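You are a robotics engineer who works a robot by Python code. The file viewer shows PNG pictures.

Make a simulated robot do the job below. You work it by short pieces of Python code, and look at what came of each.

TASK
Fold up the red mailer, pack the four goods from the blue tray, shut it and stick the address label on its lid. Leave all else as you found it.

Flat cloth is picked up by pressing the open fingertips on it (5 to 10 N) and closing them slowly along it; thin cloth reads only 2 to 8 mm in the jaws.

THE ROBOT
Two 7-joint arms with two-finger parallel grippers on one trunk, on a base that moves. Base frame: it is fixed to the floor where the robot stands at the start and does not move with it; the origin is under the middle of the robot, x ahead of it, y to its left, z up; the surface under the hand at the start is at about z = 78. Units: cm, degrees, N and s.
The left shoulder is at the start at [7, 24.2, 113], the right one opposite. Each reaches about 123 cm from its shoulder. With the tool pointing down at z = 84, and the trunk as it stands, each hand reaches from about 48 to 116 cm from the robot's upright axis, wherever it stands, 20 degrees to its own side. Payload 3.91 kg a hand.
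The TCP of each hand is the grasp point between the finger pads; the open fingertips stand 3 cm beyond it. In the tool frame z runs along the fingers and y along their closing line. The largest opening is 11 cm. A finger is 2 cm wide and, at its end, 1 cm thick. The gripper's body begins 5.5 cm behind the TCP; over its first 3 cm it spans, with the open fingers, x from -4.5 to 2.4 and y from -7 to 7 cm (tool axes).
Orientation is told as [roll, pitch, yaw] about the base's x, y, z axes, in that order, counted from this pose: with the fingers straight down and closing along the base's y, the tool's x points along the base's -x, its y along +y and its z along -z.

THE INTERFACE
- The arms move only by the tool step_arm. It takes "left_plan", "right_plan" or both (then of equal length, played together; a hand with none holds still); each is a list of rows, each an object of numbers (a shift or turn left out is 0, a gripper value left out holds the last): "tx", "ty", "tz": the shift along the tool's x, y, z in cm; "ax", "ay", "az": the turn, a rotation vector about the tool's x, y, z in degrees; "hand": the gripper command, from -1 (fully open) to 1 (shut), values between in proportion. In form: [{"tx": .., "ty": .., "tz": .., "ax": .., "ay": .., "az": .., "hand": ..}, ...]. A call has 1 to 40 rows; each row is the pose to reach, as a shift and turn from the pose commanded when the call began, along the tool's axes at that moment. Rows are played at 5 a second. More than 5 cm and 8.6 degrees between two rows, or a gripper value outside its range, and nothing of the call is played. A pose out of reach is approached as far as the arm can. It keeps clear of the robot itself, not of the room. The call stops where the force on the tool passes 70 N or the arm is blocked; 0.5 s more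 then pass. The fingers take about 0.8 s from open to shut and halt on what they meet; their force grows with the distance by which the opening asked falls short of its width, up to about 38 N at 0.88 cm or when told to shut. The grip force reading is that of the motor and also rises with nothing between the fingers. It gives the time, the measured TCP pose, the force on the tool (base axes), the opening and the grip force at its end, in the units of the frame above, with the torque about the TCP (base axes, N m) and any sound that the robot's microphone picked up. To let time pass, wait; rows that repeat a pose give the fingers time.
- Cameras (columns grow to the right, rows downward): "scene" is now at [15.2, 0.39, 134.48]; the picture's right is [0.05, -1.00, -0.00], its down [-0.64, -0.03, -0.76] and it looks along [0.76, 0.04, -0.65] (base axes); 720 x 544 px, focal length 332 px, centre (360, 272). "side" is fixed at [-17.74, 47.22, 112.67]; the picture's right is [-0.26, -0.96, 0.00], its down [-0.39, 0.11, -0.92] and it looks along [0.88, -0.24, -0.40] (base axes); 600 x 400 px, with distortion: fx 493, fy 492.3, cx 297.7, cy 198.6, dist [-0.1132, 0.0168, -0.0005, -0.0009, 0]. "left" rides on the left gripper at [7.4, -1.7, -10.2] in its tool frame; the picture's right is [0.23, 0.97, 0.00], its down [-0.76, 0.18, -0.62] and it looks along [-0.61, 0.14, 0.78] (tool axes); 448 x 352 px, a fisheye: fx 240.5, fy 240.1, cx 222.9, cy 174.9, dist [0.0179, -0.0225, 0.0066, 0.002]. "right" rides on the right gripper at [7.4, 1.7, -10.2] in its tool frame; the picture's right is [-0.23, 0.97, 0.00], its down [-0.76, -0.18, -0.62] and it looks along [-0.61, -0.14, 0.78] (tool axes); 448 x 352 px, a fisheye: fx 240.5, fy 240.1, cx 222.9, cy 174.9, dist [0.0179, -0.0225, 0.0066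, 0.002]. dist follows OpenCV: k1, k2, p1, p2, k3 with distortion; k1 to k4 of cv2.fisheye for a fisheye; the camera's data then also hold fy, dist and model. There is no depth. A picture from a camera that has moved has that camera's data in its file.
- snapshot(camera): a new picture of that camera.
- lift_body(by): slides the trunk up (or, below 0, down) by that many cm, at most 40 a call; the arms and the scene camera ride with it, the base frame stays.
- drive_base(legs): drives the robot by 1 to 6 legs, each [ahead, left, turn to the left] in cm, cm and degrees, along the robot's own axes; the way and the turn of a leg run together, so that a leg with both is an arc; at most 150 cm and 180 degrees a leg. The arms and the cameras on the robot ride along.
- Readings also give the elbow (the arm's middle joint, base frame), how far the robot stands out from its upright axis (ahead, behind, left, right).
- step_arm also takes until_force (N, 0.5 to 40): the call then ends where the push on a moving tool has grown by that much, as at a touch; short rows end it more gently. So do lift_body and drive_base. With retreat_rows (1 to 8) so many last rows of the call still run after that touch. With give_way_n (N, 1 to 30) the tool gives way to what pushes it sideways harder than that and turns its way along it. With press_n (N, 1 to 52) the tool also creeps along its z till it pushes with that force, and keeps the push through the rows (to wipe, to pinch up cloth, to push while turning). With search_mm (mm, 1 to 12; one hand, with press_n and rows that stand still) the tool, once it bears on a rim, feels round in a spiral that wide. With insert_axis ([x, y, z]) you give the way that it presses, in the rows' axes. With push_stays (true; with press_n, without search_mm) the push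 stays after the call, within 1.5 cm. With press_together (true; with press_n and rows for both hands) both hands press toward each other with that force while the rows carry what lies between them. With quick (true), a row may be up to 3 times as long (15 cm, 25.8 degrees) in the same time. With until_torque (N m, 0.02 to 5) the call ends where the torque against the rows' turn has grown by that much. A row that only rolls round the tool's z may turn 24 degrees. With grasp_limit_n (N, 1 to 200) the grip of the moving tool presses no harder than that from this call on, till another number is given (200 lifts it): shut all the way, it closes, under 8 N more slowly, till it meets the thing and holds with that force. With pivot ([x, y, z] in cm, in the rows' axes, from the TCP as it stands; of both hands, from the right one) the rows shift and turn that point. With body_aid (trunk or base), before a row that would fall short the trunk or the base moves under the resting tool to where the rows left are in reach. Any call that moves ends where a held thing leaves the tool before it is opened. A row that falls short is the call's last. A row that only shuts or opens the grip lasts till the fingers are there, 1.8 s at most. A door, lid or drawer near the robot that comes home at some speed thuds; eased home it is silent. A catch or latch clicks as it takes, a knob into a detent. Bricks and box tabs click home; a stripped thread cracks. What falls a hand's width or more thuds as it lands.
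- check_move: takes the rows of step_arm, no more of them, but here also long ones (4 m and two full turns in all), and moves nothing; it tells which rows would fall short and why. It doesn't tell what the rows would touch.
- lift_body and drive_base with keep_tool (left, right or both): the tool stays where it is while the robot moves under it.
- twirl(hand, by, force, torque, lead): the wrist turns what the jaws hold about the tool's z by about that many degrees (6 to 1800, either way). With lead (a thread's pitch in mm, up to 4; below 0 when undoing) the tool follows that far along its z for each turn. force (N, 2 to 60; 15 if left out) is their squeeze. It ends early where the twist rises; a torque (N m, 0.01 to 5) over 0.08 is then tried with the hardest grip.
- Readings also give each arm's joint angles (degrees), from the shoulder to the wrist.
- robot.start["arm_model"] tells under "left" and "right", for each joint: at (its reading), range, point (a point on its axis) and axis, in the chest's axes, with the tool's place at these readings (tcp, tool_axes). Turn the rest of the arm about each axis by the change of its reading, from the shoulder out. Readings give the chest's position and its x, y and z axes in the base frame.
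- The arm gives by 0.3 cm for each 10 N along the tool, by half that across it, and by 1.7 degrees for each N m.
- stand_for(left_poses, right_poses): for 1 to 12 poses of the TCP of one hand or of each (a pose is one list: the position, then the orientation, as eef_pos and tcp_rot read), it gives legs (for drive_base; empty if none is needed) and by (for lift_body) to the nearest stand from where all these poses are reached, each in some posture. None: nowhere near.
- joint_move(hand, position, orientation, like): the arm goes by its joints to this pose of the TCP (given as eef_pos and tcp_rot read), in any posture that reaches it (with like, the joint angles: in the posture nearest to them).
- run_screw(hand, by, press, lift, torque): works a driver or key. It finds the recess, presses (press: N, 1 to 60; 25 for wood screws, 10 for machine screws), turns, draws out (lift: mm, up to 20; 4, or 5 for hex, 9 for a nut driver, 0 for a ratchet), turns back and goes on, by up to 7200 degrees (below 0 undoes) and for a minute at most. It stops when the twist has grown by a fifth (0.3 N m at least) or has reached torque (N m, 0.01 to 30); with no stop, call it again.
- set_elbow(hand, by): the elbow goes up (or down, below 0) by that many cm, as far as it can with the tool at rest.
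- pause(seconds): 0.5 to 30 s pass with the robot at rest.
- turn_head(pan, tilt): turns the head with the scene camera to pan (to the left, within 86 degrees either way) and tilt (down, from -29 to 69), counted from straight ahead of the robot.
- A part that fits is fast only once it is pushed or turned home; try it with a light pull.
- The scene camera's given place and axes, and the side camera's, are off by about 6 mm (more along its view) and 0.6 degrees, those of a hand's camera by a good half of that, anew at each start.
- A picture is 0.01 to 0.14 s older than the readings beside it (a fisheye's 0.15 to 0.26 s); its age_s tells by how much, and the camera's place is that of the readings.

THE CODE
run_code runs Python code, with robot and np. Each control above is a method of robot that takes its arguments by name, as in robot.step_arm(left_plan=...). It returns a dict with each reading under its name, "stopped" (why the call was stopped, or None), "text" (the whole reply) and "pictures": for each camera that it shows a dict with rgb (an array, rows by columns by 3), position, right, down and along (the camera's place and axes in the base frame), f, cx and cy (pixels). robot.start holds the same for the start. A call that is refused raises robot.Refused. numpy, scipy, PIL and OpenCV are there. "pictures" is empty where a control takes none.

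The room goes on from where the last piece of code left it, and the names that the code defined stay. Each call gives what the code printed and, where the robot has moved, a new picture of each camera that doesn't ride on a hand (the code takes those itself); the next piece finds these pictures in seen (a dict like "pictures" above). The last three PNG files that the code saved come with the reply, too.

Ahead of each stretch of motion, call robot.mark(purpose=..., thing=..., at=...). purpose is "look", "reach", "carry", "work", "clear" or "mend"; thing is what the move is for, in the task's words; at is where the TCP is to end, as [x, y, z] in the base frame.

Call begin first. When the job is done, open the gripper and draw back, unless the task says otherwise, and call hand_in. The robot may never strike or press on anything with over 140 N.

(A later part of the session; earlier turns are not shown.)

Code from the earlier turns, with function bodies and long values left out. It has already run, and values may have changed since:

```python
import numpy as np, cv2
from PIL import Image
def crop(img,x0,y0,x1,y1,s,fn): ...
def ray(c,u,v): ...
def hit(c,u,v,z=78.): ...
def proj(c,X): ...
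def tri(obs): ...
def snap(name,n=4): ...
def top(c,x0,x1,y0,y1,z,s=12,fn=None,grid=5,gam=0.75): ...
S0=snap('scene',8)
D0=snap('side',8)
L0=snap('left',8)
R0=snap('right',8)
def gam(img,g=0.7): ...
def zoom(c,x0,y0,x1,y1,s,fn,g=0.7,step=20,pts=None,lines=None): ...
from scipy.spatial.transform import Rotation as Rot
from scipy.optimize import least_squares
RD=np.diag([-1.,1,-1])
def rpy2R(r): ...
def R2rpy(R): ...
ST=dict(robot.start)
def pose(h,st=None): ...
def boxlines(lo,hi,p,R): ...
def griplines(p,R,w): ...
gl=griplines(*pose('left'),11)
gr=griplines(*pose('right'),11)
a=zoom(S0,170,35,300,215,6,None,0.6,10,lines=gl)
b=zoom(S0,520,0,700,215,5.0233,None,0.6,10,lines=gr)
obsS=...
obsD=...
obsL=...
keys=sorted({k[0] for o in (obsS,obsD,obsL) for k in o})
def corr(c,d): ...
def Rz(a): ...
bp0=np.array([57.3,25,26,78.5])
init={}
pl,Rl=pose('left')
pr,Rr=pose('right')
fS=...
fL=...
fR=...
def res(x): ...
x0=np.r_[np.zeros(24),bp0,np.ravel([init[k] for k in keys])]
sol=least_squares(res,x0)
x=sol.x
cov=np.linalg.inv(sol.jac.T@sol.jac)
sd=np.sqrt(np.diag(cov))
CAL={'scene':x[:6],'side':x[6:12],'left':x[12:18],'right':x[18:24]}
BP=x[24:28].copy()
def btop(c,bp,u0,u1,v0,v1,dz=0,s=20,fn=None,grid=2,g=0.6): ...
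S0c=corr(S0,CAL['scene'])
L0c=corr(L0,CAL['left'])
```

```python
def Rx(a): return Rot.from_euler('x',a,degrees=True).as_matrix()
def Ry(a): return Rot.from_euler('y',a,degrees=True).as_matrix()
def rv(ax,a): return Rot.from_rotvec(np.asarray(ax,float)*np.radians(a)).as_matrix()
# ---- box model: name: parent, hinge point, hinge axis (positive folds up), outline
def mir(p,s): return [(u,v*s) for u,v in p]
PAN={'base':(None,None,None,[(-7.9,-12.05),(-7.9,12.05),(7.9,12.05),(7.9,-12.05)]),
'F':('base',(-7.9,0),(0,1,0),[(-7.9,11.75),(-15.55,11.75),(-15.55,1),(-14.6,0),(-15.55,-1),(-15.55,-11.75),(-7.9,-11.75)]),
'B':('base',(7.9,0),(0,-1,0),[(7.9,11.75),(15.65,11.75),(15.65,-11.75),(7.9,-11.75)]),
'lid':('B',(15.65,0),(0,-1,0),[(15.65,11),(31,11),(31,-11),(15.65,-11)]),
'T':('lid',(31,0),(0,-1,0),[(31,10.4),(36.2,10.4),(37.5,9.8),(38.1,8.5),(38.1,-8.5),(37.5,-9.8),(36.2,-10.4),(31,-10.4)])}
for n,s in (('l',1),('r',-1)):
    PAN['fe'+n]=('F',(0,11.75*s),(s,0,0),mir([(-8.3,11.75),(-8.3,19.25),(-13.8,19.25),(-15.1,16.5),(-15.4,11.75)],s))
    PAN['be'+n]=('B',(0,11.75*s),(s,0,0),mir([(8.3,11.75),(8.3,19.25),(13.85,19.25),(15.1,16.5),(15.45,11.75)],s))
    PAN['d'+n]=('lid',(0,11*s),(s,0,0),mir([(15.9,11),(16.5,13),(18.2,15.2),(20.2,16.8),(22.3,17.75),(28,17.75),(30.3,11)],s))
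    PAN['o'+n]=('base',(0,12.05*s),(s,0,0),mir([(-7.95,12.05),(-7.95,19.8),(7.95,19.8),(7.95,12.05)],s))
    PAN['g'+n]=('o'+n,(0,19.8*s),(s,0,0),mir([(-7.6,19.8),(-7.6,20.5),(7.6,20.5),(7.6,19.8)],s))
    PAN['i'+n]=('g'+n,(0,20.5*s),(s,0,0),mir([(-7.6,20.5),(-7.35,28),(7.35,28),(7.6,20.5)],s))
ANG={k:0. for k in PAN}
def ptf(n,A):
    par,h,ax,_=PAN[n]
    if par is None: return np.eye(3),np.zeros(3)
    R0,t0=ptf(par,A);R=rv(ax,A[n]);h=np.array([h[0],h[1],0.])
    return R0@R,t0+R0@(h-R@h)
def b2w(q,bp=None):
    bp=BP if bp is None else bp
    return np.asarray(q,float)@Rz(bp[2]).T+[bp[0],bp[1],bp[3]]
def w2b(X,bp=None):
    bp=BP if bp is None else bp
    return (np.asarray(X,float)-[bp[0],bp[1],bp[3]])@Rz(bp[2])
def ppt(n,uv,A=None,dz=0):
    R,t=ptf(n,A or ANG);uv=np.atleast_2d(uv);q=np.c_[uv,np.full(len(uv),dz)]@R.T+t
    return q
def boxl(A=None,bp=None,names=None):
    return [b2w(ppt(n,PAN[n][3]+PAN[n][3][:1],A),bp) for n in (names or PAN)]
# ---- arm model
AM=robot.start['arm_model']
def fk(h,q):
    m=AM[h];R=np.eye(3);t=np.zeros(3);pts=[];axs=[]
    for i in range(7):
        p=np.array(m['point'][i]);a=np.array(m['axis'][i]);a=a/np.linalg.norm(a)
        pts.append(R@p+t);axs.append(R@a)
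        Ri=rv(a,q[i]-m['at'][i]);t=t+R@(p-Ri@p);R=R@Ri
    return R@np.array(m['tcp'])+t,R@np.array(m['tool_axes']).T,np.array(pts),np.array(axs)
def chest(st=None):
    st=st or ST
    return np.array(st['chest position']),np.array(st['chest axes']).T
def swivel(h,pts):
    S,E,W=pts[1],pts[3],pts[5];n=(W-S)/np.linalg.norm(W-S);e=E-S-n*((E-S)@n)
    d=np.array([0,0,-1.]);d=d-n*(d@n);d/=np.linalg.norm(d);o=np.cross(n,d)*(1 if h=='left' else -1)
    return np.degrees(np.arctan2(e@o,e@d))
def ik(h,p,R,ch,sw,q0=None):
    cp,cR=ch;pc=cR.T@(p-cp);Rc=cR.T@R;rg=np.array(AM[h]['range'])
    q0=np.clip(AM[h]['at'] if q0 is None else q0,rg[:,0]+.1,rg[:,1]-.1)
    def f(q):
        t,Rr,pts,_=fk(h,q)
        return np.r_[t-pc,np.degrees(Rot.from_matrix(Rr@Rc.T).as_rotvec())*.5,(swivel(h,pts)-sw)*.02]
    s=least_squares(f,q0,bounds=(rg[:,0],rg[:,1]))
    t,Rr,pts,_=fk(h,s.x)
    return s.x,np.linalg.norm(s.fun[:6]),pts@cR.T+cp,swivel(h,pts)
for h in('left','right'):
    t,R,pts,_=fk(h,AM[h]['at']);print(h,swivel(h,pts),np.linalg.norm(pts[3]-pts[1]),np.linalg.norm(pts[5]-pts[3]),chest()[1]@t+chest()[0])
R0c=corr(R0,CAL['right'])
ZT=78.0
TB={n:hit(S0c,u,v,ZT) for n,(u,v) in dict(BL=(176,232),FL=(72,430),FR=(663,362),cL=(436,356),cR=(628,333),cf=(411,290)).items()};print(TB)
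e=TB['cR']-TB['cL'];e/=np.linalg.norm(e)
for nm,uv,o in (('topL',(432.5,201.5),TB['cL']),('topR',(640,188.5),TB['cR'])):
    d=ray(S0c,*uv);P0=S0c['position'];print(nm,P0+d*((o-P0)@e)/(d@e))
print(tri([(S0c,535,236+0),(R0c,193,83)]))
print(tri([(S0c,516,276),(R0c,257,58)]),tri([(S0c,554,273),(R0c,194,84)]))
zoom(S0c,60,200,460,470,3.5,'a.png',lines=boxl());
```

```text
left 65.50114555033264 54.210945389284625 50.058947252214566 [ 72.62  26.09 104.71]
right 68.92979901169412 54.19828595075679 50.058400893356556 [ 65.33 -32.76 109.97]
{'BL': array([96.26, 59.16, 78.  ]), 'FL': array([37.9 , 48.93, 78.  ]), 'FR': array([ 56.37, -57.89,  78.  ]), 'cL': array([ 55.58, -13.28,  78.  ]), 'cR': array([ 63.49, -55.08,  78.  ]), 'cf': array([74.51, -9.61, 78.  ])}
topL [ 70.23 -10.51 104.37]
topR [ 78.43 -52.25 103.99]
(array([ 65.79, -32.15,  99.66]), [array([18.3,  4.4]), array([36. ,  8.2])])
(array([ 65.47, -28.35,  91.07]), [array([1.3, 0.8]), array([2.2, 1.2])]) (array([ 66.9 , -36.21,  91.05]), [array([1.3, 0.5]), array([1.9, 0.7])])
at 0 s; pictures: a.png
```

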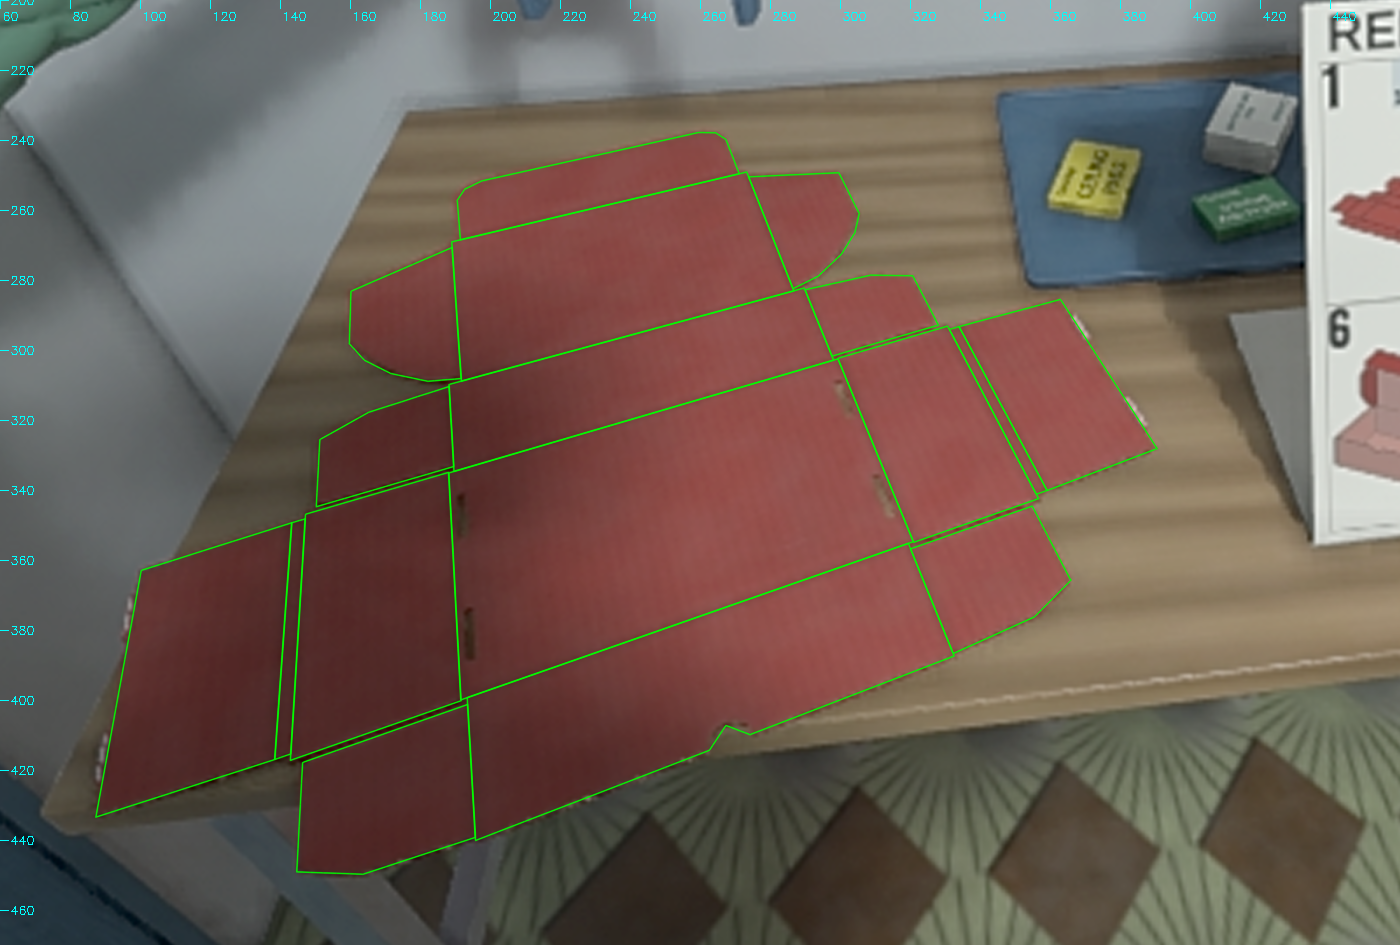

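```python
ta=np.array([np.cos(np.radians(10.2)),np.sin(np.radians(10.2)),0]);tl=np.array([-ta[1],ta[0],0])
cTL=np.array([70.2,-10.5,104.4]);cTR=np.array([78.4,-52.3,104.0])
CARD=np.array([(1-b)*((1-a)*TB['cL']+a*TB['cR'])+b*((1-a)*cTL+a*cTR) for a in np.linspace(0,1,30) for b in np.linspace(0,1,20)])
def armclear(pts,p=None):
    segs=[(pts[1],pts[3],9.5,8.5),(pts[3],pts[5],7.5,5.5)]
    if p is not None: segs.append((pts[5],pts[5]+(p-pts[5])*0.6,6.5,7))
    dc=dw=db=dt=1e9
    for a,b,r0,r1 in segs:
        for t in np.linspace(0,1,15):
            X=a+(b-a)*t;r=r0+(r1-r0)*t
            dc=min(dc,np.linalg.norm(CARD-X,axis=1).min()-r)
            dw=min(dw,(np.array([51,78.5,0])-X)@tl-r);db=min(db,(TB['BL']-X)@ta+1-r)
    return dc,dw,db
def TR(yaw=0,pitch=0,roll=0,bp=None):
    # tool attitude in the box frame: pitch>0 points the fingers to the back (+u), roll>0 points them to the left (+v); yaw about the tool first
    bp=BP if bp is None else bp
    return Rz(bp[2])@Ry(-pitch)@Rx(roll)@Rz(yaw)@RD
def tcp(q,R,loc=(0,0,3),bp=None): return b2w(q,bp)-R@np.asarray(loc,float)
print(TR(0,30,0)[:,2]@Rz(BP[2]),TR(0,0,30)[:,2]@Rz(BP[2]))
tests=[('left','front0',(-14.5,9.5,-1),TR(0,40,0)),('right','hold',(3,-5,0),TR()),('right','rwing',(0,-23,0),TR()),('right','bear',(11,-14,0),TR()),('left','lwing',(0,23,0),TR()),('right','fear',(-10,-17,3),TR()),('left','lbe',(10,17,4),TR(0,0,-40)),('left','tuck',(5,0,28),TR(0,30,0))]
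for bx,by,hd,lf in [(-10,-2,5,15),(-10,-2,5,30),(-8,-4,15,30)]:
    ch=(np.array([bx,by,112.85+lf])+Rz(hd)@[1.07,0,0],Rz(hd));print('stand',bx,by,hd,lf)
    for h,n,q,R in tests:
        s=''
        for sw in (25,45,65):
            p=tcp(q,R);qq,e,pts,sw2=ik(h,p,R,ch,sw)
            s+=' | sw%3.0f e%.1f j6 %4.0f el%s c%3.0f w%3.0f'%(sw2,e,qq[5],np.round(pts[3]),*armclear(pts,p)[:2])
        print('%-6s'%n,s)
```

```text
[ 0.5  -0.   -0.87] [-0.    0.5  -0.87]
stand -10 -2 5 15
front0  | sw 25 e0.0 j6  -88 el[-15.  43.  79.] c 36 w 14 | sw 45 e0.0 j6  -92 el[-7. 56. 85.] c 36 w  3 | sw 65 e0.0 j6  -93 el[ 3. 64. 94.] c 36 w -3
hold    | sw 25 e0.0 j6  110 el[ 32. -17.  86.] c 13 w 52 | sw 45 e0.0 j6  103 el[ 40. -23.  92.] c  9 w 52 | sw 65 e0.0 j6   92 el[ 46. -27. 101.] c  8 w 52
rwing   | sw 25 e0.0 j6  113 el[ 31. -28.  84.] c  4 w 70 | sw 45 e0.0 j6  104 el[ 37. -36.  90.] c  2 w 70 | sw 65 e0.0 j6   93 el[ 43. -41. 100.] c  1 w 70
bear    | sw 25 e0.0 j6  106 el[ 37. -17.  90.] c  8 w 58 | sw 45 e0.0 j6   99 el[ 42. -23.  95.] c  5 w 58 | sw 65 e0.0 j6   90 el[ 47. -27. 102.] c  3 w 58
lwing   | sw 35 e0.0 j6 -115 el[ 0. 51. 82.] c 52 w 10 | sw 45 e0.0 j6 -109 el[-0. 57. 86.] c 52 w  4 | sw 65 e0.0 j6  -96 el[ 1. 67. 97.] c 52 w -6
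fear    | sw 36 e0.0 j6  115 el[ 30. -35.  85.] c 11 w 67 | sw 45 e0.0 j6  110 el[ 34. -39.  88.] c 10 w 67 | sw 65 e0.0 j6   97 el[ 41. -44.  99.] c 10 w 67
lbe     | sw 25 e0.0 j6  -98 el[ 6. 48. 81.] c 55 w 14 | sw 45 e0.0 j6  -84 el[ 3. 58. 88.] c 55 w  3 | sw 65 e0.0 j6  -68 el[ 3. 67. 98.] c 55 w -6
tuck    | sw 53 e0.0 j6 -115 el[ 26.  57. 100.] c 32 w  8 | sw 53 e0.0 j6 -115 el[ 26.  57. 100.] c 32 w  8 | sw 65 e0.0 j6 -108 el[ 27.  62. 108.] c 32 w  4
stand -10 -2 5 30
front0  | sw 25 e0.0 j6  -71 el[-18.  42.  94.] c 36 w 15 | sw 45 e0.0 j6  -77 el[-10.  54.  99.] c 36 w  5 | sw 65 e0.0 j6  -81 el[  1.  61. 105.] c 36 w -1
hold    | sw 25 e0.0 j6   96 el[ 29. -18.  99.] c 17 w 52 | sw 45 e0.0 j6   90 el[ 36. -22. 103.] c 14 w 52 | sw 65 e0.0 j6   81 el[ 42. -24. 110.] c 12 w 52
rwing   | sw 25 e0.0 j6   98 el[ 27. -27.  97.] c  6 w 70 | sw 45 e0.0 j6   91 el[ 33. -34. 102.] c  4 w 70 | sw 65 e0.0 j6   82 el[ 40. -38. 109.] c  3 w 70
bear    | sw 25 e0.0 j6   91 el[ 34. -16. 103.] c 11 w 58 | sw 45 e0.0 j6   86 el[ 39. -20. 107.] c  9 w 58 | sw 65 e0.0 j6   78 el[ 44. -23. 112.] c  7 w 58
lwing   | sw 25 e0.0 j6 -103 el[-3. 41. 92.] c 52 w 18 | sw 45 e0.0 j6  -96 el[-3. 53. 98.] c 52 w  7 | sw 65 e0.0 j6  -85 el[  0.  63. 107.] c 52 w -2
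fear    | sw 25 e0.0 j6  105 el[ 21. -31.  94.] c 11 w 67 | sw 45 e0.0 j6   97 el[ 29. -38. 100.] c 11 w 67 | sw 65 e0.0 j6   87 el[ 37. -42. 109.] c 11 w 67
lbe     | sw 25 e0.0 j6  -89 el[ 3. 44. 94.] c 55 w 15 | sw 45 e0.0 j6  -75 el[  2.  55. 100.] c 55 w  6 | sw 65 e0.0 j6  -61 el[  3.  63. 108.] c 55 w -2
tuck    | sw 25 e0.0 j6 -110 el[15. 40. 96.] c 32 w 23 | sw 45 e0.0 j6 -106 el[ 18.  53. 104.] c 32 w 11 | sw 65 e0.0 j6  -98 el[ 22.  61. 116.] c 32 w  4
stand -8 -4 15 30
front0  | sw 25 e0.0 j6  -70 el[-19.  40.  93.] c 36 w 17 | sw 45 e0.0 j6  -75 el[-12.  52.  98.] c 36 w  7 | sw 65 e0.0 j6  -79 el[ -2.  60. 105.] c 36 w  1
hold    | sw 25 e0.0 j6   98 el[ 32. -20.  96.] c 15 w 52 | sw 45 e0.0 j6   92 el[ 40. -24. 102.] c 11 w 52 | sw 65 e0.0 j6   82 el[ 47. -26. 109.] c  9 w 52
rwing   | sw 25 e0.0 j6  100 el[ 29. -30.  95.] c  5 w 70 | sw 45 e0.0 j6   93 el[ 37. -37. 100.] c  3 w 70 | sw 65 e0.0 j6   83 el[ 44. -40. 108.] c  2 w 70
bear    | sw 25 e0.0 j6   95 el[ 37. -19. 100.] c  9 w 58 | sw 45 e0.0 j6   89 el[ 43. -24. 104.] c  6 w 58 | sw 65 e0.0 j6   80 el[ 49. -26. 111.] c  4 w 58
lwing   | sw 25 e0.0 j6 -103 el[-3. 40. 92.] c 52 w 19 | sw 45 e0.0 j6  -95 el[-3. 52. 98.] c 52 w  8 | sw 65 e0.0 j6  -85 el[ -0.  61. 107.] c 52 w -1
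fear    | sw 25 e0.0 j6  106 el[ 24. -33.  93.] c 11 w 67 | sw 45 e0.0 j6   98 el[ 33. -40.  99.] c 11 w 67 | sw 65 e0.0 j6   87 el[ 42. -44. 108.] c 11 w 67
lbe     | sw 25 e0.0 j6  -89 el[ 3. 44. 95.] c 55 w 15 | sw 45 e0.0 j6  -76 el[  2.  53. 100.] c 55 w  7 | sw 65 e0.0 j6  -62 el[  3.  61. 108.] c 55 w -0
tuck    | sw 25 e0.0 j6 -108 el[14. 39. 97.] c 32 w 24 | sw 45 e0.0 j6 -104 el[ 16.  51. 105.] c 32 w 12 | sw 65 e0.0 j6  -96 el[ 20.  60. 116.] c 32 w  5
at 0 s; pictures: none, as the robot has not moved
```

```python
for bx,by,hd,lf in [(-8,-9,12,32),(-7,-10,22,32)]:
    ch=(np.array([bx,by,112.85+lf])+Rz(hd)@[1.07,0,0],Rz(hd));print('stand',bx,by,hd,lf)
    for h,n,q,R in tests:
        s=''
        for sw in (25,45,65):
            p=tcp(q,R);qq,e,pts,sw2=ik(h,p,R,ch,sw)
            s+=' | e%.1f q%s c%3.0f w%3.0f'%(e,np.round(qq).astype(int),*armclear(pts,p)[:2])
        print('%-6s'%n,s)
    E=np.array([bx,by,0])+Rz(hd)@[44.8,61.65,0];print('start elbow to wall',(np.array([51,78.5,0])-E)@tl-9)
print(robot.stand_for(left_poses=[list(tcp(q,R))+list(R2rpy(R)) for h,n,q,R in tests if h=='left'],right_poses=[list(tcp(q,R))+list(R2rpy(R)) for h,n,q,R in tests if h=='right']))
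```

```text
stand -8 -9 12 32
front0  | e0.0 q[-18  22 -21 117 -15 -63  48] c 36 w 24 | e0.0 q[ -9  37 -37 117 -14 -68  67] c 36 w 12 | e0.0 q[  7  48 -59 117 -11 -72  85] c 36 w  5
hold    | e0.0 q[  31   -2  -47   70 -158   94 -149] c 15 w 52 | e0.0 q[  40    4  -64   70 -142   88 -139] c 12 w 52 | e0.0 q[  51    7  -82   70 -127   79 -131] c 11 w 52
rwing   | e0.0 q[  25    8  -36   80 -159   97 -161] c  5 w 70 | e0.0 q[  34   17  -54   80 -143   90 -149] c  3 w 70 | e0.0 q[  46   23  -73   80 -129   81 -140] c  2 w 70
bear    | e0.0 q[  37   -3  -41   58 -158   89 -159] c  9 w 58 | e0.0 q[  44    3  -58   58 -141   84 -151] c  7 w 58 | e0.0 q[  53    7  -77   58 -125   77 -144] c  5 w 58
lwing   | e0.0 q[   4   20   -1   97   20 -101   17] c 52 w 24 | e0.0 q[  6  34 -16  97  35 -93  31] c 52 w 13 | e0.0 q[ 14  47 -35  97  47 -83  43] c 52 w  4
fear    | e0.0 q[  18   11  -41   96 -159  103 -152] c 11 w 67 | e0.0 q[  30   21  -58   96 -144   96 -138] c 11 w 67 | e0.0 q[  44   26  -78   96 -131   85 -127] c 11 w 67
lbe     | e0.0 q[ 13  22   3  81  60 -90  10] c 55 w 15 | e0.0 q[ 14  35 -13  81  75 -77  15] c 55 w 12 | e0.0 q[ 21  46 -33  81  89 -64  17] c 55 w  5
tuck    | e0.0 q[  20   18  -22  117    7 -105   39] c 32 w 27 | e0.0 q[  29   32  -37  117   21 -101   56] c 32 w 15 | e0.0 q[ 44  43 -58 117  32 -93  72] c 32 w  7
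start elbow to wall 3.642334565205765
stand -7 -10 22 32
front0  | e0.0 q[-11  23 -31 115 -13 -64  46] c 36 w 25 | e0.0 q[  1  36 -48 115 -11 -67  65] c 36 w 14 | e0.0 q[ 19  44 -72 115  -8 -70  83] c 36 w  6
hold    | e0.0 q[  27    5  -40   78 -159   96 -146] c 14 w 52 | e0.0 q[  36   13  -58   78 -143   90 -135] c 10 w 52 | e0.0 q[  48   18  -77   78 -128   81 -126] c  8 w 52
rwing   | e0.0 q[  19   14  -27   87 -159   99 -159] c  4 w 70 | e0.0 q[  27   25  -45   87 -144   92 -146] c  2 w 70 | e0.0 q[  39   32  -66   87 -131   82 -136] c  1 w 70
bear    | e0.0 q[  32    6  -33   67 -158   93 -156] c  8 w 58 | e0.0 q[  39   14  -52   67 -142   87 -146] c  5 w 58 | e0.0 q[  49   19  -71   67 -127   79 -138] c  3 w 58
lwing   | e0.0 q[  11   18  -13   92   20 -100   17] c 52 w 24 | e0.0 q[ 17  31 -29  92  35 -93  30] c 52 w 14 | e0.0 q[ 28  42 -50  92  48 -83  41] c 52 w  5
fear    | e0.0 q[  12   16  -32  102 -159  104 -149] c 11 w 67 | e0.0 q[  23   27  -49  102 -145   97 -135] c 11 w 67 | e0.0 q[  38   35  -70  102 -133   86 -123] c 10 w 67
lbe     | e0.0 q[ 21  19  -9  75  61 -88   9] c 55 w 15 | e0.0 q[ 25  30 -27  75  76 -77  14] c 55 w 13 | e0.0 q[ 34  40 -48  75  91 -64  15] c 55 w  6
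tuck    | e0.0 q[  26   13  -31  113    8 -103   38] c 32 w 27 | e0.0 q[ 36  26 -47 113  21 -99  55] c 32 w 16 | e0.0 q[ 52  35 -67 113  33 -91  70] c 32 w  8
start elbow to wall -1.6782012729280176
{'stopped': None, 'text': 'legs: []\nby: 20.0', 'legs': [], 'by': 20.0, 'pictures': {}}
at 0 s; pictures: scene, side
```

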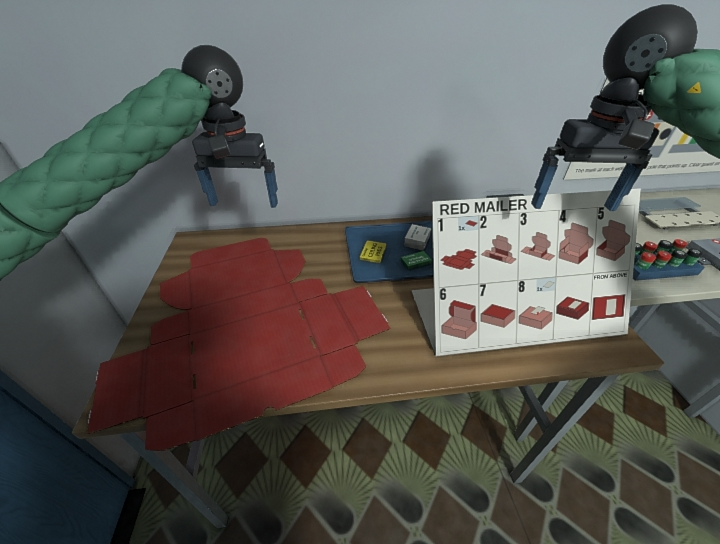

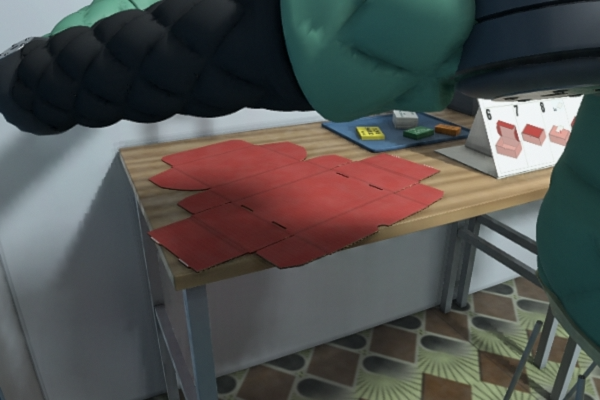

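```python
def upd(r,show=True):
    global ST
    ST={**ST,**{k:v for k,v in r.items() if k not in('pictures',)}}
    if show:
        print('t',r.get('clock'),'stopped:',r.get('stopped'))
        for h in('left','right'):
            p,R=pose(h)
            print(' ',h,'tip(b)',w2b(p+R@[0,0,3]),'rpy',np.array(ST[h+'_tcp_rot']),'F(b)',np.array(ST[h+'_contact_force'])@Rz(BP[2]),'T',np.array(ST[h+'_torque'])@Rz(BP[2]),'w',ST[h+'_gripper_width'],'gf',ST[h+'_grip_force'],'\n     el',ST[h+'_elbow'],'q',ST[h+'_joint angles'])
        known=('clock','left_','right_','trunk travel','robot x','stands out','chest','head pan','at ')
        for ln in r['text'].split('\n'):
            if not ln.startswith(known): print('  >>',ln)
    return r
robot.mark(purpose='reach',thing='red mailer',at=[61.3,20.8,81.2])
upd(robot.lift_body(by=30))
upd(robot.drive_base(legs=[[-8,-8,10]]))
r=upd(robot.turn_head(pan=9,tilt=52));print(r['text'])
def cam(n,k=4): return corr(snap(n,k),CAL[n])
S1=cam('scene',6)
zoom(S1,100,100,620,450,3,'a.png',lines=boxl());
```

```text
t 4.2 stopped: None
  left tip(b) [16.3  -5.82 52.79] rpy [0.1 0.1 0.1] F(b) [ 0.9  -0.22 -0.4 ] T [-0.    0.02 -0.02] w 11.02 gf 0.0 
     el [44.35, 61.79, 132.39] q [70.9, 47.2, -52.9, 109.7, 84.4, -115.4, 56.8]
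  right tip(b) [-16.16 -55.39  58.11] rpy [0.  0.2 0. ] F(b) [-0.13 -0.49  0.5 ] T [0.04 0.04 0.  ] w 11.0 gf 0.0 
     el [37.55, -68.94, 137.35] q [75.3, 58.2, -52.9, 117.2, -86.0, 115.0, -122.7]
t 6.0 stopped: None
  left tip(b) [ 6.02  2.89 53.07] rpy [0.2 0.  9.8] F(b) [ 0.27  0.09 -0.2 ] T [-0.01  0.   -0.01] w 11.02 gf 0.1 
     el [26.2, 59.91, 132.28] q [70.9, 47.2, -52.9, 109.6, 84.3, -115.4, 56.7]
  right tip(b) [-17.65 -51.65  58.15] rpy [0.1 0.1 9.8] F(b) [ 0.22 -0.22  0.4 ] T [ 0.04 -0.02 -0.02] w 11.0 gf 0.0 
     el [41.42, -70.3, 137.57] q [75.2, 58.3, -52.9, 117.1, -86.1, 115.0, -122.9]
t 7.2 stopped: None
  left tip(b) [ 6.16  2.9  52.87] rpy [0.1 0.1 9.8] F(b) [-0.    0.22 -0.9 ] T [ 0.03 -0.01  0.  ] w 11.02 gf 0.0 
     el [26.06, 60.06, 132.41] q [70.9, 47.3, -52.9, 109.7, 84.4, -115.4, 56.9]
  right tip(b) [-17.22 -51.53  58.05] rpy [-0.1  0.2  9.7] F(b) [ 0.13  0.27 -0.2 ] T [0.02 0.   0.04] w 11.0 gf 0.0 
     el [41.42, -70.3, 137.57] q [75.2, 58.3, -52.9, 117.2, -86.0, 115.0, -122.8]
clock: 7.2
left_eef_pos: [60.64, 29.35, 134.05]
left_tcp_rot: [0.1, 0.1, 9.8]
left_contact_force: [-0.1, 0.2, -0.9]
left_torque: [0.03, 0.0, 0.0]
left_gripper_width: 11.02
left_grip_force: 0.0
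left_joint angles: [70.9, 47.3, -52.9, 109.7, 84.4, -115.4, 56.9]
left_elbow: [26.06, 60.06, 132.41]
right_eef_pos: [63.73, -29.8, 139.23]
right_tcp_rot: [-0.1, 0.2, 9.7]
right_contact_force: [0.0, 0.3, -0.2]
right_torque: [0.02, 0.01, 0.04]
right_gripper_width: 11.0
right_grip_force: 0.0
right_joint angles: [75.2, 58.3, -52.9, 117.2, -86.0, 115.0, -122.8]
right_elbow: [41.42, -70.3, 137.57]
trunk travel left (down, up): [-87.6, 6.4]
robot x, y, heading: [-7.16, -8.88, 9.6]
stands out: [80.1, 27.0, 71.7, 78.4]
chest position: [-5.84, -8.58, 143.09]
chest axes: [[0.9854, 0.17, -0.0098], [-0.17, 0.9854, 0.0005], [0.0097, 0.0012, 1.0]]
head pan, tilt: [9.0, 51.9]
at 7 s; pictures: scene, side, a.png
```

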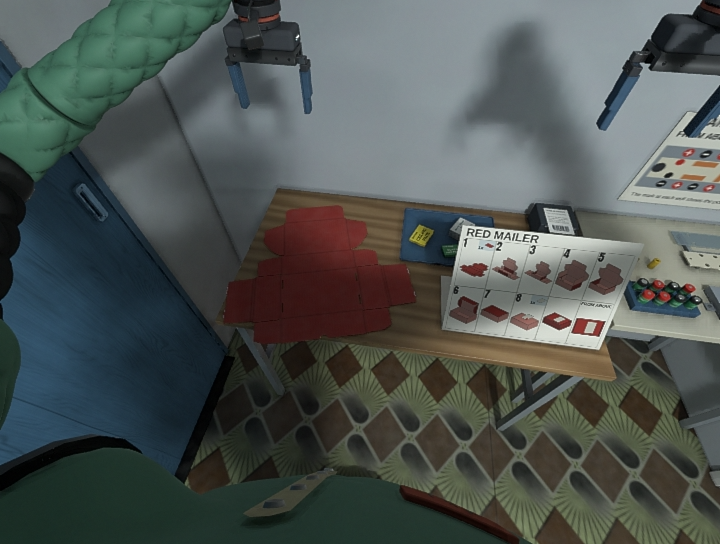

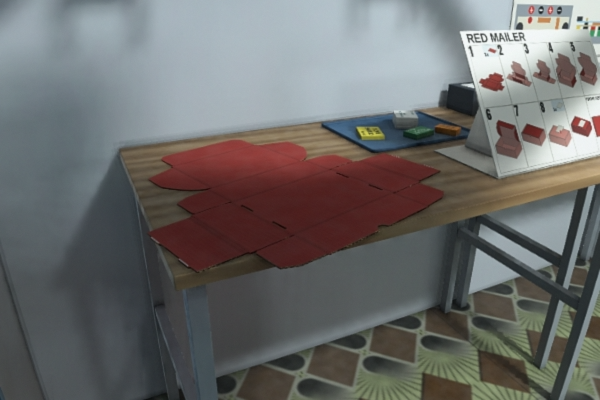

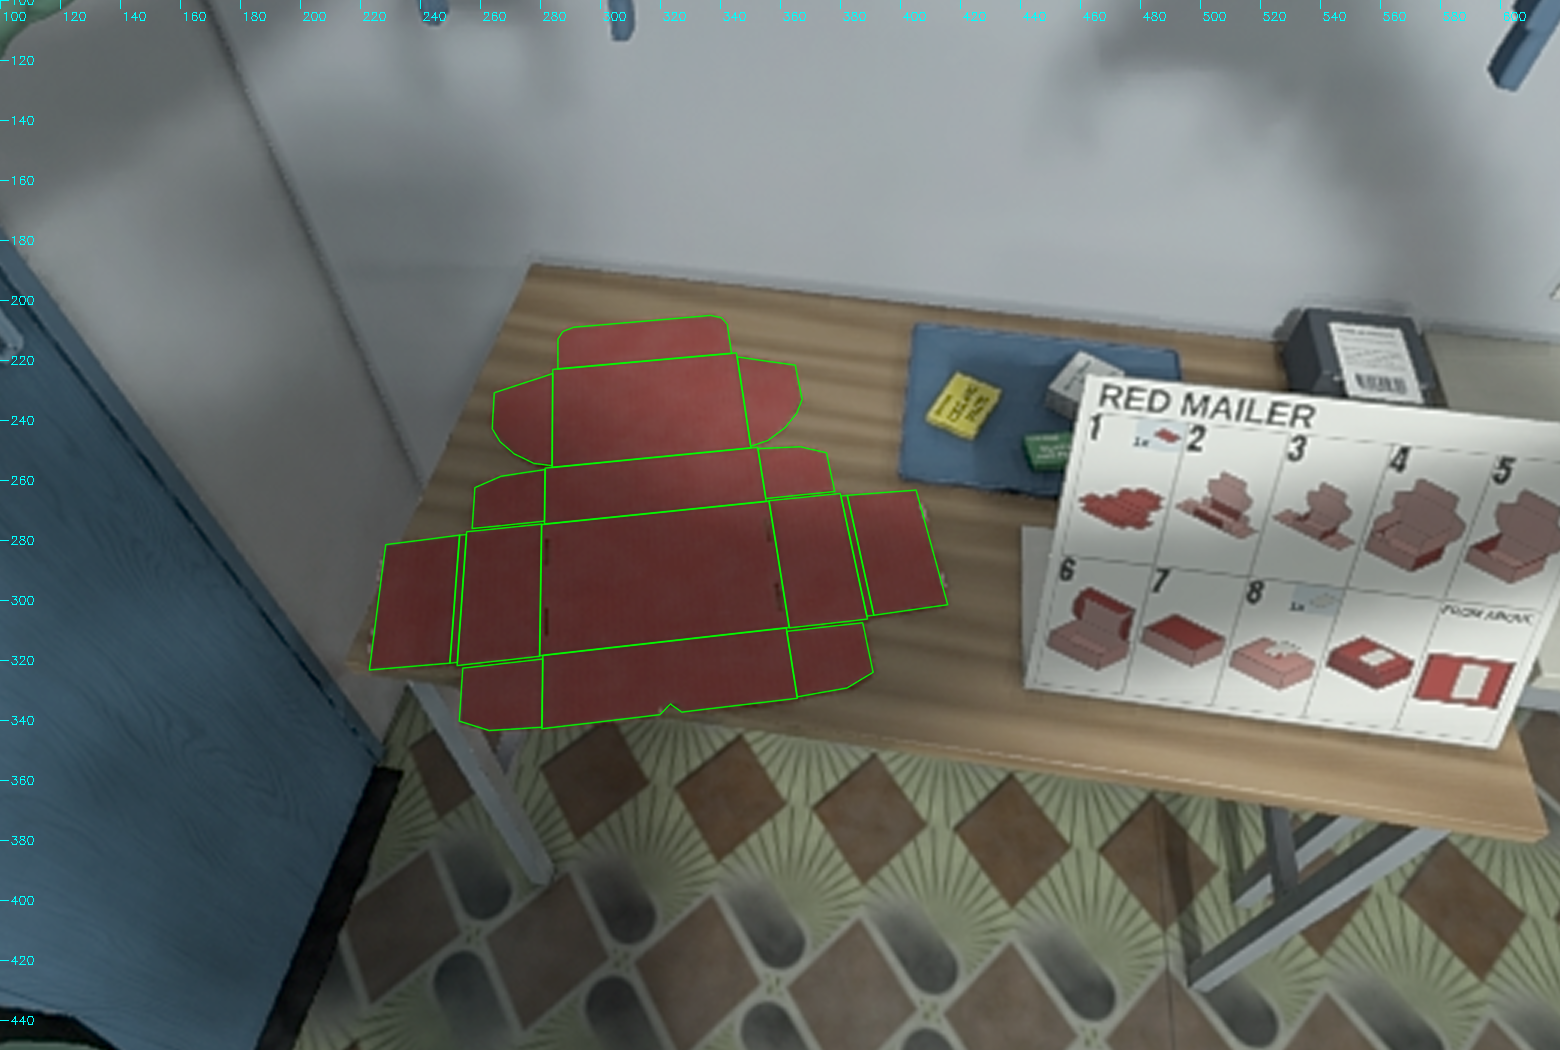

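```python
from scipy.interpolate import PchipInterpolator, CubicSpline
D1=cam('side',8);R1=cam('right',6);L1=cam('left',6)
def w2g(w): return float(np.clip(1-2*w/11.,-1,1))
HW={'left':11.,'right':11.}
def dense(h,wps,start=None,n=300,kind='pchip'):
    # wps: list of (tcp position, R, width or None)
    p0,R0=start or pose(h)
    Ps=[p0];Rs=[R0];Ws=[HW[h]]
    for w in wps:
        Ps.append(np.array(w[0],float));Rs.append(w[1]);Ws.append(Ws[-1] if len(w)<3 or w[2] is None else w[2])
    s=[0]
    for i in range(1,len(Ps)):
        s.append(s[-1]+max(np.linalg.norm(Ps[i]-Ps[i-1]),np.degrees(Rot.from_matrix(Rs[i]@Rs[i-1].T).magnitude())*0.5,abs(Ws[i]-Ws[i-1])*0.5,1e-3))
    s=np.array(s);t=np.linspace(0,s[-1],n)
    Rm=Rot.from_matrix(np.array(Rs)).mean().as_matrix()
    V=np.array([Rot.from_matrix(R@Rm.T).as_rotvec() for R in Rs])
    I=(lambda y:PchipInterpolator(s,y)(t)) if kind=='pchip' else (lambda y:np.stack([np.interp(t,s,c) for c in np.reshape(y,(len(s),-1)).T],-1).squeeze())
    return I(np.array(Ps)),Rot.from_rotvec(I(V)).as_matrix()@Rm,I(np.array(Ws))
def cost(D,v,w):
    P,R,W=D
    d=np.linalg.norm(np.diff(P,axis=0),axis=1);a=np.degrees((Rot.from_matrix(R[1:])*Rot.from_matrix(R[:-1]).inv()).magnitude())
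    return np.r_[0,np.cumsum(np.maximum(np.maximum(d/v,a/w),np.abs(np.diff(W))/3.)+1e-9)]
def prof(n,e=2.5):
    k=np.arange(n)+.5;sp=np.minimum(1,np.minimum(k/e,(n-k)/e));return np.cumsum(sp)/sp.sum()
def plan(left=None,right=None,v=3.5,w=7.,still=0,n=None,kind='pchip',e=2.5):
    Ds={h:dense(h,x,kind=kind) for h,x in(('left',left),('right',right)) if x}
    vv=lambda h:(v[h] if isinstance(v,dict) else v)
    C={h:cost(D,vv(h),w) for h,D in Ds.items()}
    N=n or int(np.ceil(max(c[-1] for c in C.values())+e));out={}
    for h,D in Ds.items():
        ix=np.interp(prof(N,e)*C[h][-1],C[h],np.arange(len(C[h])));L=[]
        for x in ix:
            i=min(int(x),len(C[h])-2);f=x-i
            Rr=Rot.from_rotvec(f*Rot.from_matrix(D[1][i+1]@D[1][i].T).as_rotvec()).as_matrix()@D[1][i]
            L.append((D[0][i]*(1-f)+D[0][i+1]*f,Rr,D[2][i]*(1-f)+D[2][i+1]*f))
        out[h]=L+[L[-1]]*still
    return out
def torows(h,L):
    p0,R0=pose(h);rows=[];ch=any(abs(x[2]-HW[h])>1e-3 for x in L)
    for p,R,w in L:
        t=R0.T@(p-p0);a=np.degrees(Rot.from_matrix(R0.T@R).as_rotvec())
        r=dict(zip(('tx','ty','tz','ax','ay','az'),[round(float(x),3) for x in np.r_[t,a]]))
        if ch: r['hand']=round(w2g(w),4)
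        rows.append(r)
    return rows
def chk(pl,sws=(35,50,68)):
    r=robot.check_move(**{h+'_plan':torows(h,L) for h,L in pl.items()});print({h:len(L) for h,L in pl.items()},r['text'])
    for h,L in pl.items():
        for sw in sws:
            q=ST[h+'_joint angles'];m=np.ones(3)*99
            for p,R,w in L[::3]+L[-1:]:
                q,e,pts,_=ik(h,p,R,chest(),sw,q);m=np.minimum(m,armclear(pts,p))
            print('  ',h,'sw',sw,'clear card/leftwall/backwall',m,'q',np.round(q))
def run(pl,show=True,**kw):
    r=robot.step_arm(**{h+'_plan':torows(h,L) for h,L in pl.items()},**kw)
    for h,L in pl.items(): HW[h]=L[-1][2]
    upd(r,show)
    if show:
        for h in pl:
            t,R,pts,_=fk(h,ST[h+'_joint angles']);cp,cR=chest();print('  ',h,'swivel %.0f'%swivel(h,pts),'clear',np.array(armclear(pts@cR.T+cp,pose(h)[0])),'chest z',cp[2])
    return r
def WP(q,R,w=None,loc=(0,0,3)): return (tcp(q,R,loc),R,w)
btop(S0c,BP,-20,-4,-4,22,-0.18,40,'a.png',1)
zoom(R1,100,60,340,250,5,'b.png')
RF=TR(0,40,0)
pl=plan(left=[WP((-10,8,25),TR(0,20,0),3),WP((-18,10,6),RF,0,(-1,0,3))],right=[WP((-5,-22,42),TR(-6,0,0),9),WP((1,-7,17),TR(),7),WP((1,-6,7),TR(),7)])
chk(pl)
```

```text
{'left': 25, 'right': 25} every row is in reach
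   left sw 35 clear card/leftwall/backwall [38.93  4.7  34.64] q [-21.  32. -24. 131. -15. -73.  58.]
   left sw 50 clear card/leftwall/backwall [38.93  4.69 34.64] q [-13.  43. -37. 131. -14. -77.  72.]
   left sw 68 clear card/leftwall/backwall [38.93 -0.23 34.64] q [  5.  54. -59. 131. -11. -80.  88.]
   right sw 35 clear card/leftwall/backwall [13.87 53.06 36.6 ] q [  37.    3.  -56.   82. -149.  101. -141.]
   right sw 50 clear card/leftwall/backwall [11.93 53.06 36.6 ] q [  45.    7.  -68.   82. -136.   95. -133.]
   right sw 68 clear card/leftwall/backwall [10.8  53.06 36.6 ] q [  56.   10.  -84.   82. -123.   85. -125.]
at 7 s; pictures: scene, side, a.png, b.png
```

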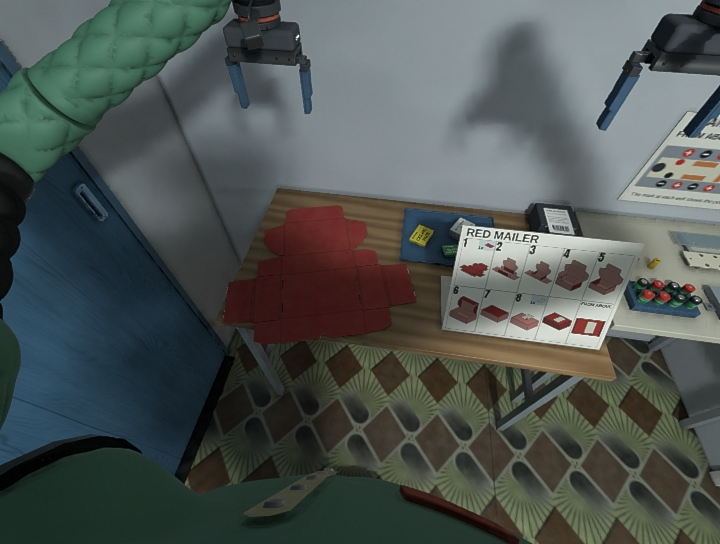

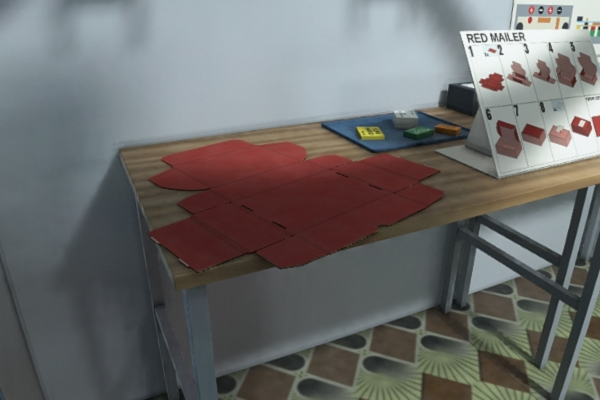

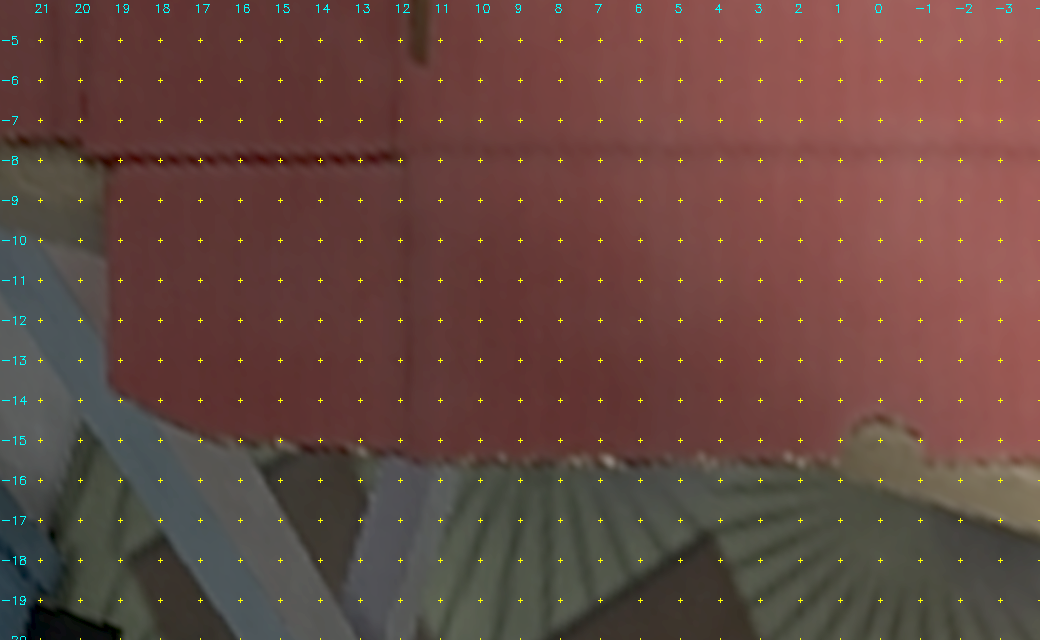

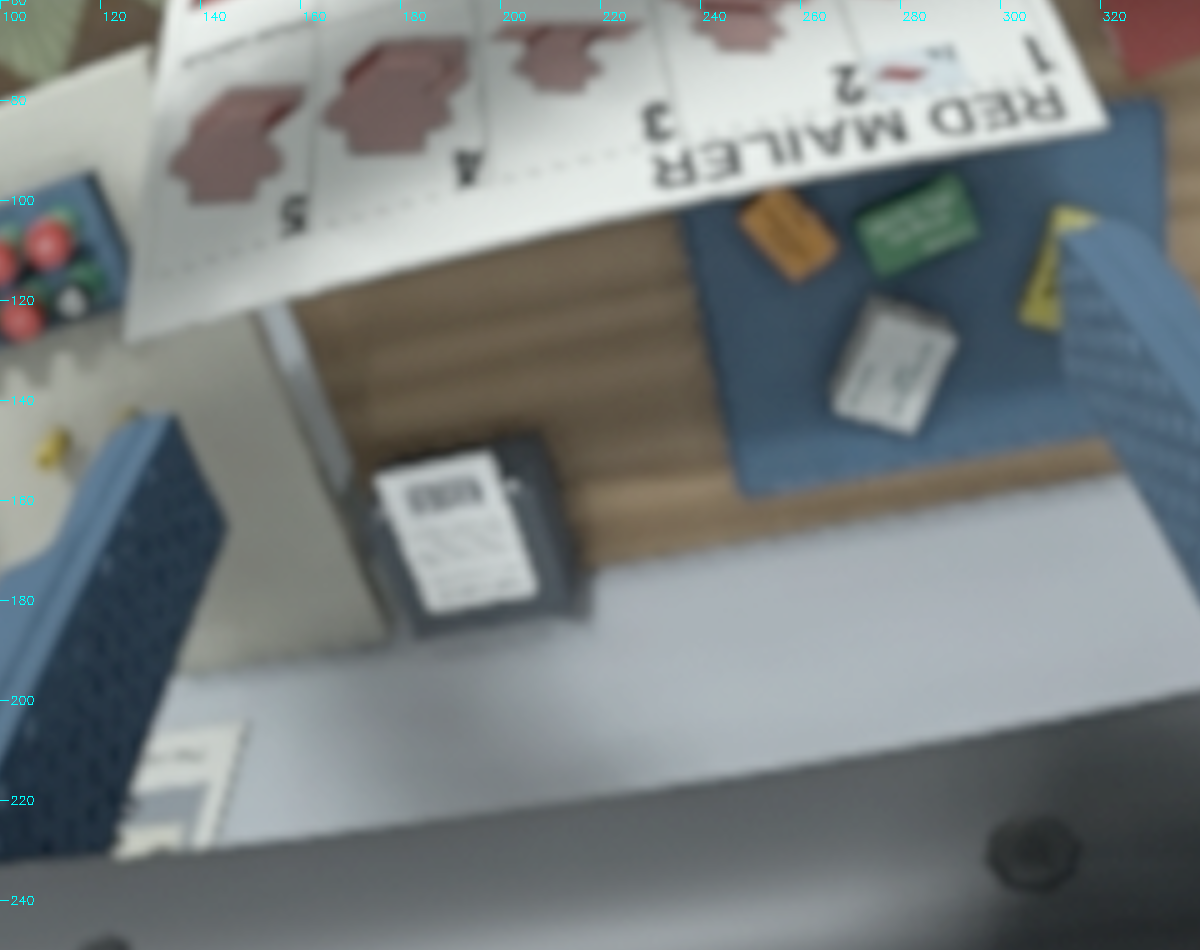

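```python
robot.mark(purpose='reach',thing='red mailer',at=list(tcp((1,-6,0),TR())))
pl=plan(left=[WP((-10,8,25),TR(0,20,0),3)],right=[WP((-7,-26,44),TR(-7,0,0),9),WP((0,-9,24),TR(-1),7)],v=4,e=1.5)
r=run(pl)
print(r['pictures'].keys())
```

```text
t 12.1 stopped: None
  left tip(b) [-10.04   8.08  25.07] rpy [ -0.3 -20.   26.3] F(b) [-0.09 -0.63 -0.8 ] T [ 0.02 -0.01  0.  ] w 2.98 gf 0.1 
     el [10.02, 66.13, 126.41] q [51.4, 62.4, -74.4, 137.0, 43.9, -88.9, 89.0]
  right tip(b) [-0.26 -8.94 24.44] rpy [-0.2 -0.2 25.2] F(b) [-0.31 -0.63 -0.1 ] T [-0.    0.02  0.  ] w 7.01 gf 0.0 
     el [55.69, -34.73, 128.22] q [73.6, 16.6, -89.5, 96.9, -107.0, 87.5, -114.8]
  >> left joints allow a turn about the tool's z of: [280.0, -120.0]
  >> right joints allow a turn about the tool's z of: [300.0, -50.0]
   left swivel 83 clear [40.39 -3.66 55.16] chest z 143.2
   right swivel 82 clear [19.35 56.21 37.59] chest z 143.2
dict_keys([])
at 12 s; pictures: scene, side
```

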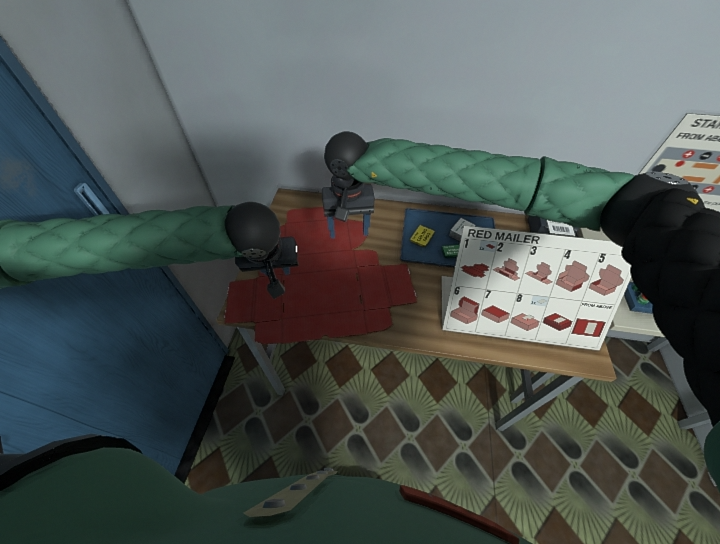

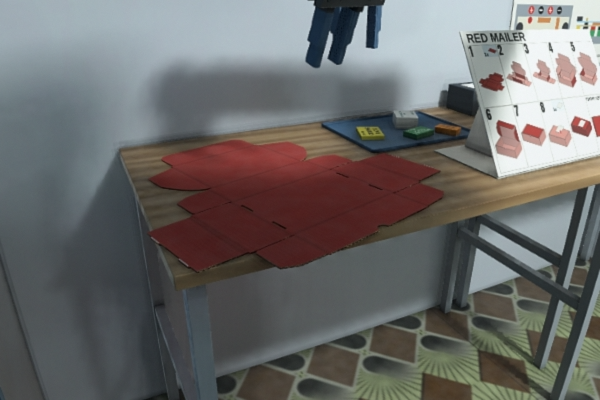

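```python
for uv in [(234.3,357),(203.3,448),(188,492),(228,352)]:
    X=hit(S1,*uv,0);print(X,(X-np.array([51,78.5,0]))@tl)
for uv in [(225,356),(194,445)]:
    X=hit(S1,*uv,9);print(X,(X-np.array([51,78.5,0]))@tl)
robot.mark(purpose='reach',thing='red mailer front wall',at=list(tcp((-18,10,-2),RF,(-1,0,3))))
r=upd(robot.set_elbow(hand='left',by=-20))
t,R,pts,_=fk('left',ST['left_joint angles']);print(swivel('left',pts),armclear(pts@chest()[1].T+chest()[0]))
Lc=cam('left');Rc=cam('right')
Image.fromarray(np.hstack([zoom(Lc,0,0,448,352,2,None,lines=boxl()),zoom(Rc,0,0,448,352,2,None,lines=boxl())])).save('a.png')
```

```text
[50.96 77.15  0.  ] -1.3230618643654617
[10.11 67.56  0.  ] -3.530320334600476
[-5.63 63.99 -0.  ] -4.2532363343954165
[52.29 81.69  0.  ] 2.9121962763093316
[47.51 77.12  9.  ] -0.7407381877913537
[ 9.64 67.82  9.  ] -3.188200564496231
t 14.4 stopped: None
  left tip(b) [-10.07   8.08  25.08] rpy [ -0.3 -19.9  26.2] F(b) [-0.58 -0.27 -0.1 ] T [ 0.    0.01 -0.01] w 2.98 gf 0.1 
     el [2.7, 55.95, 106.9] q [16.2, 46.6, -32.1, 137.0, 33.1, -106.1, 67.5]
  right tip(b) [-0.28 -8.95 24.45] rpy [-0.2 -0.2 25.2] F(b) [ 0.66  1.12 -0.4 ] T [0.   0.01 0.01] w 7.01 gf 0.1 
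     el [56.0, -34.3, 128.24] q [73.6, 16.6, -89.4, 96.9, -106.9, 87.6, -114.8]
54.26888634260365 (np.float64(46.68403699088419), np.float64(4.57926602925537), np.float64(60.94202063838651))
at 14 s; pictures: scene, side, a.png
```

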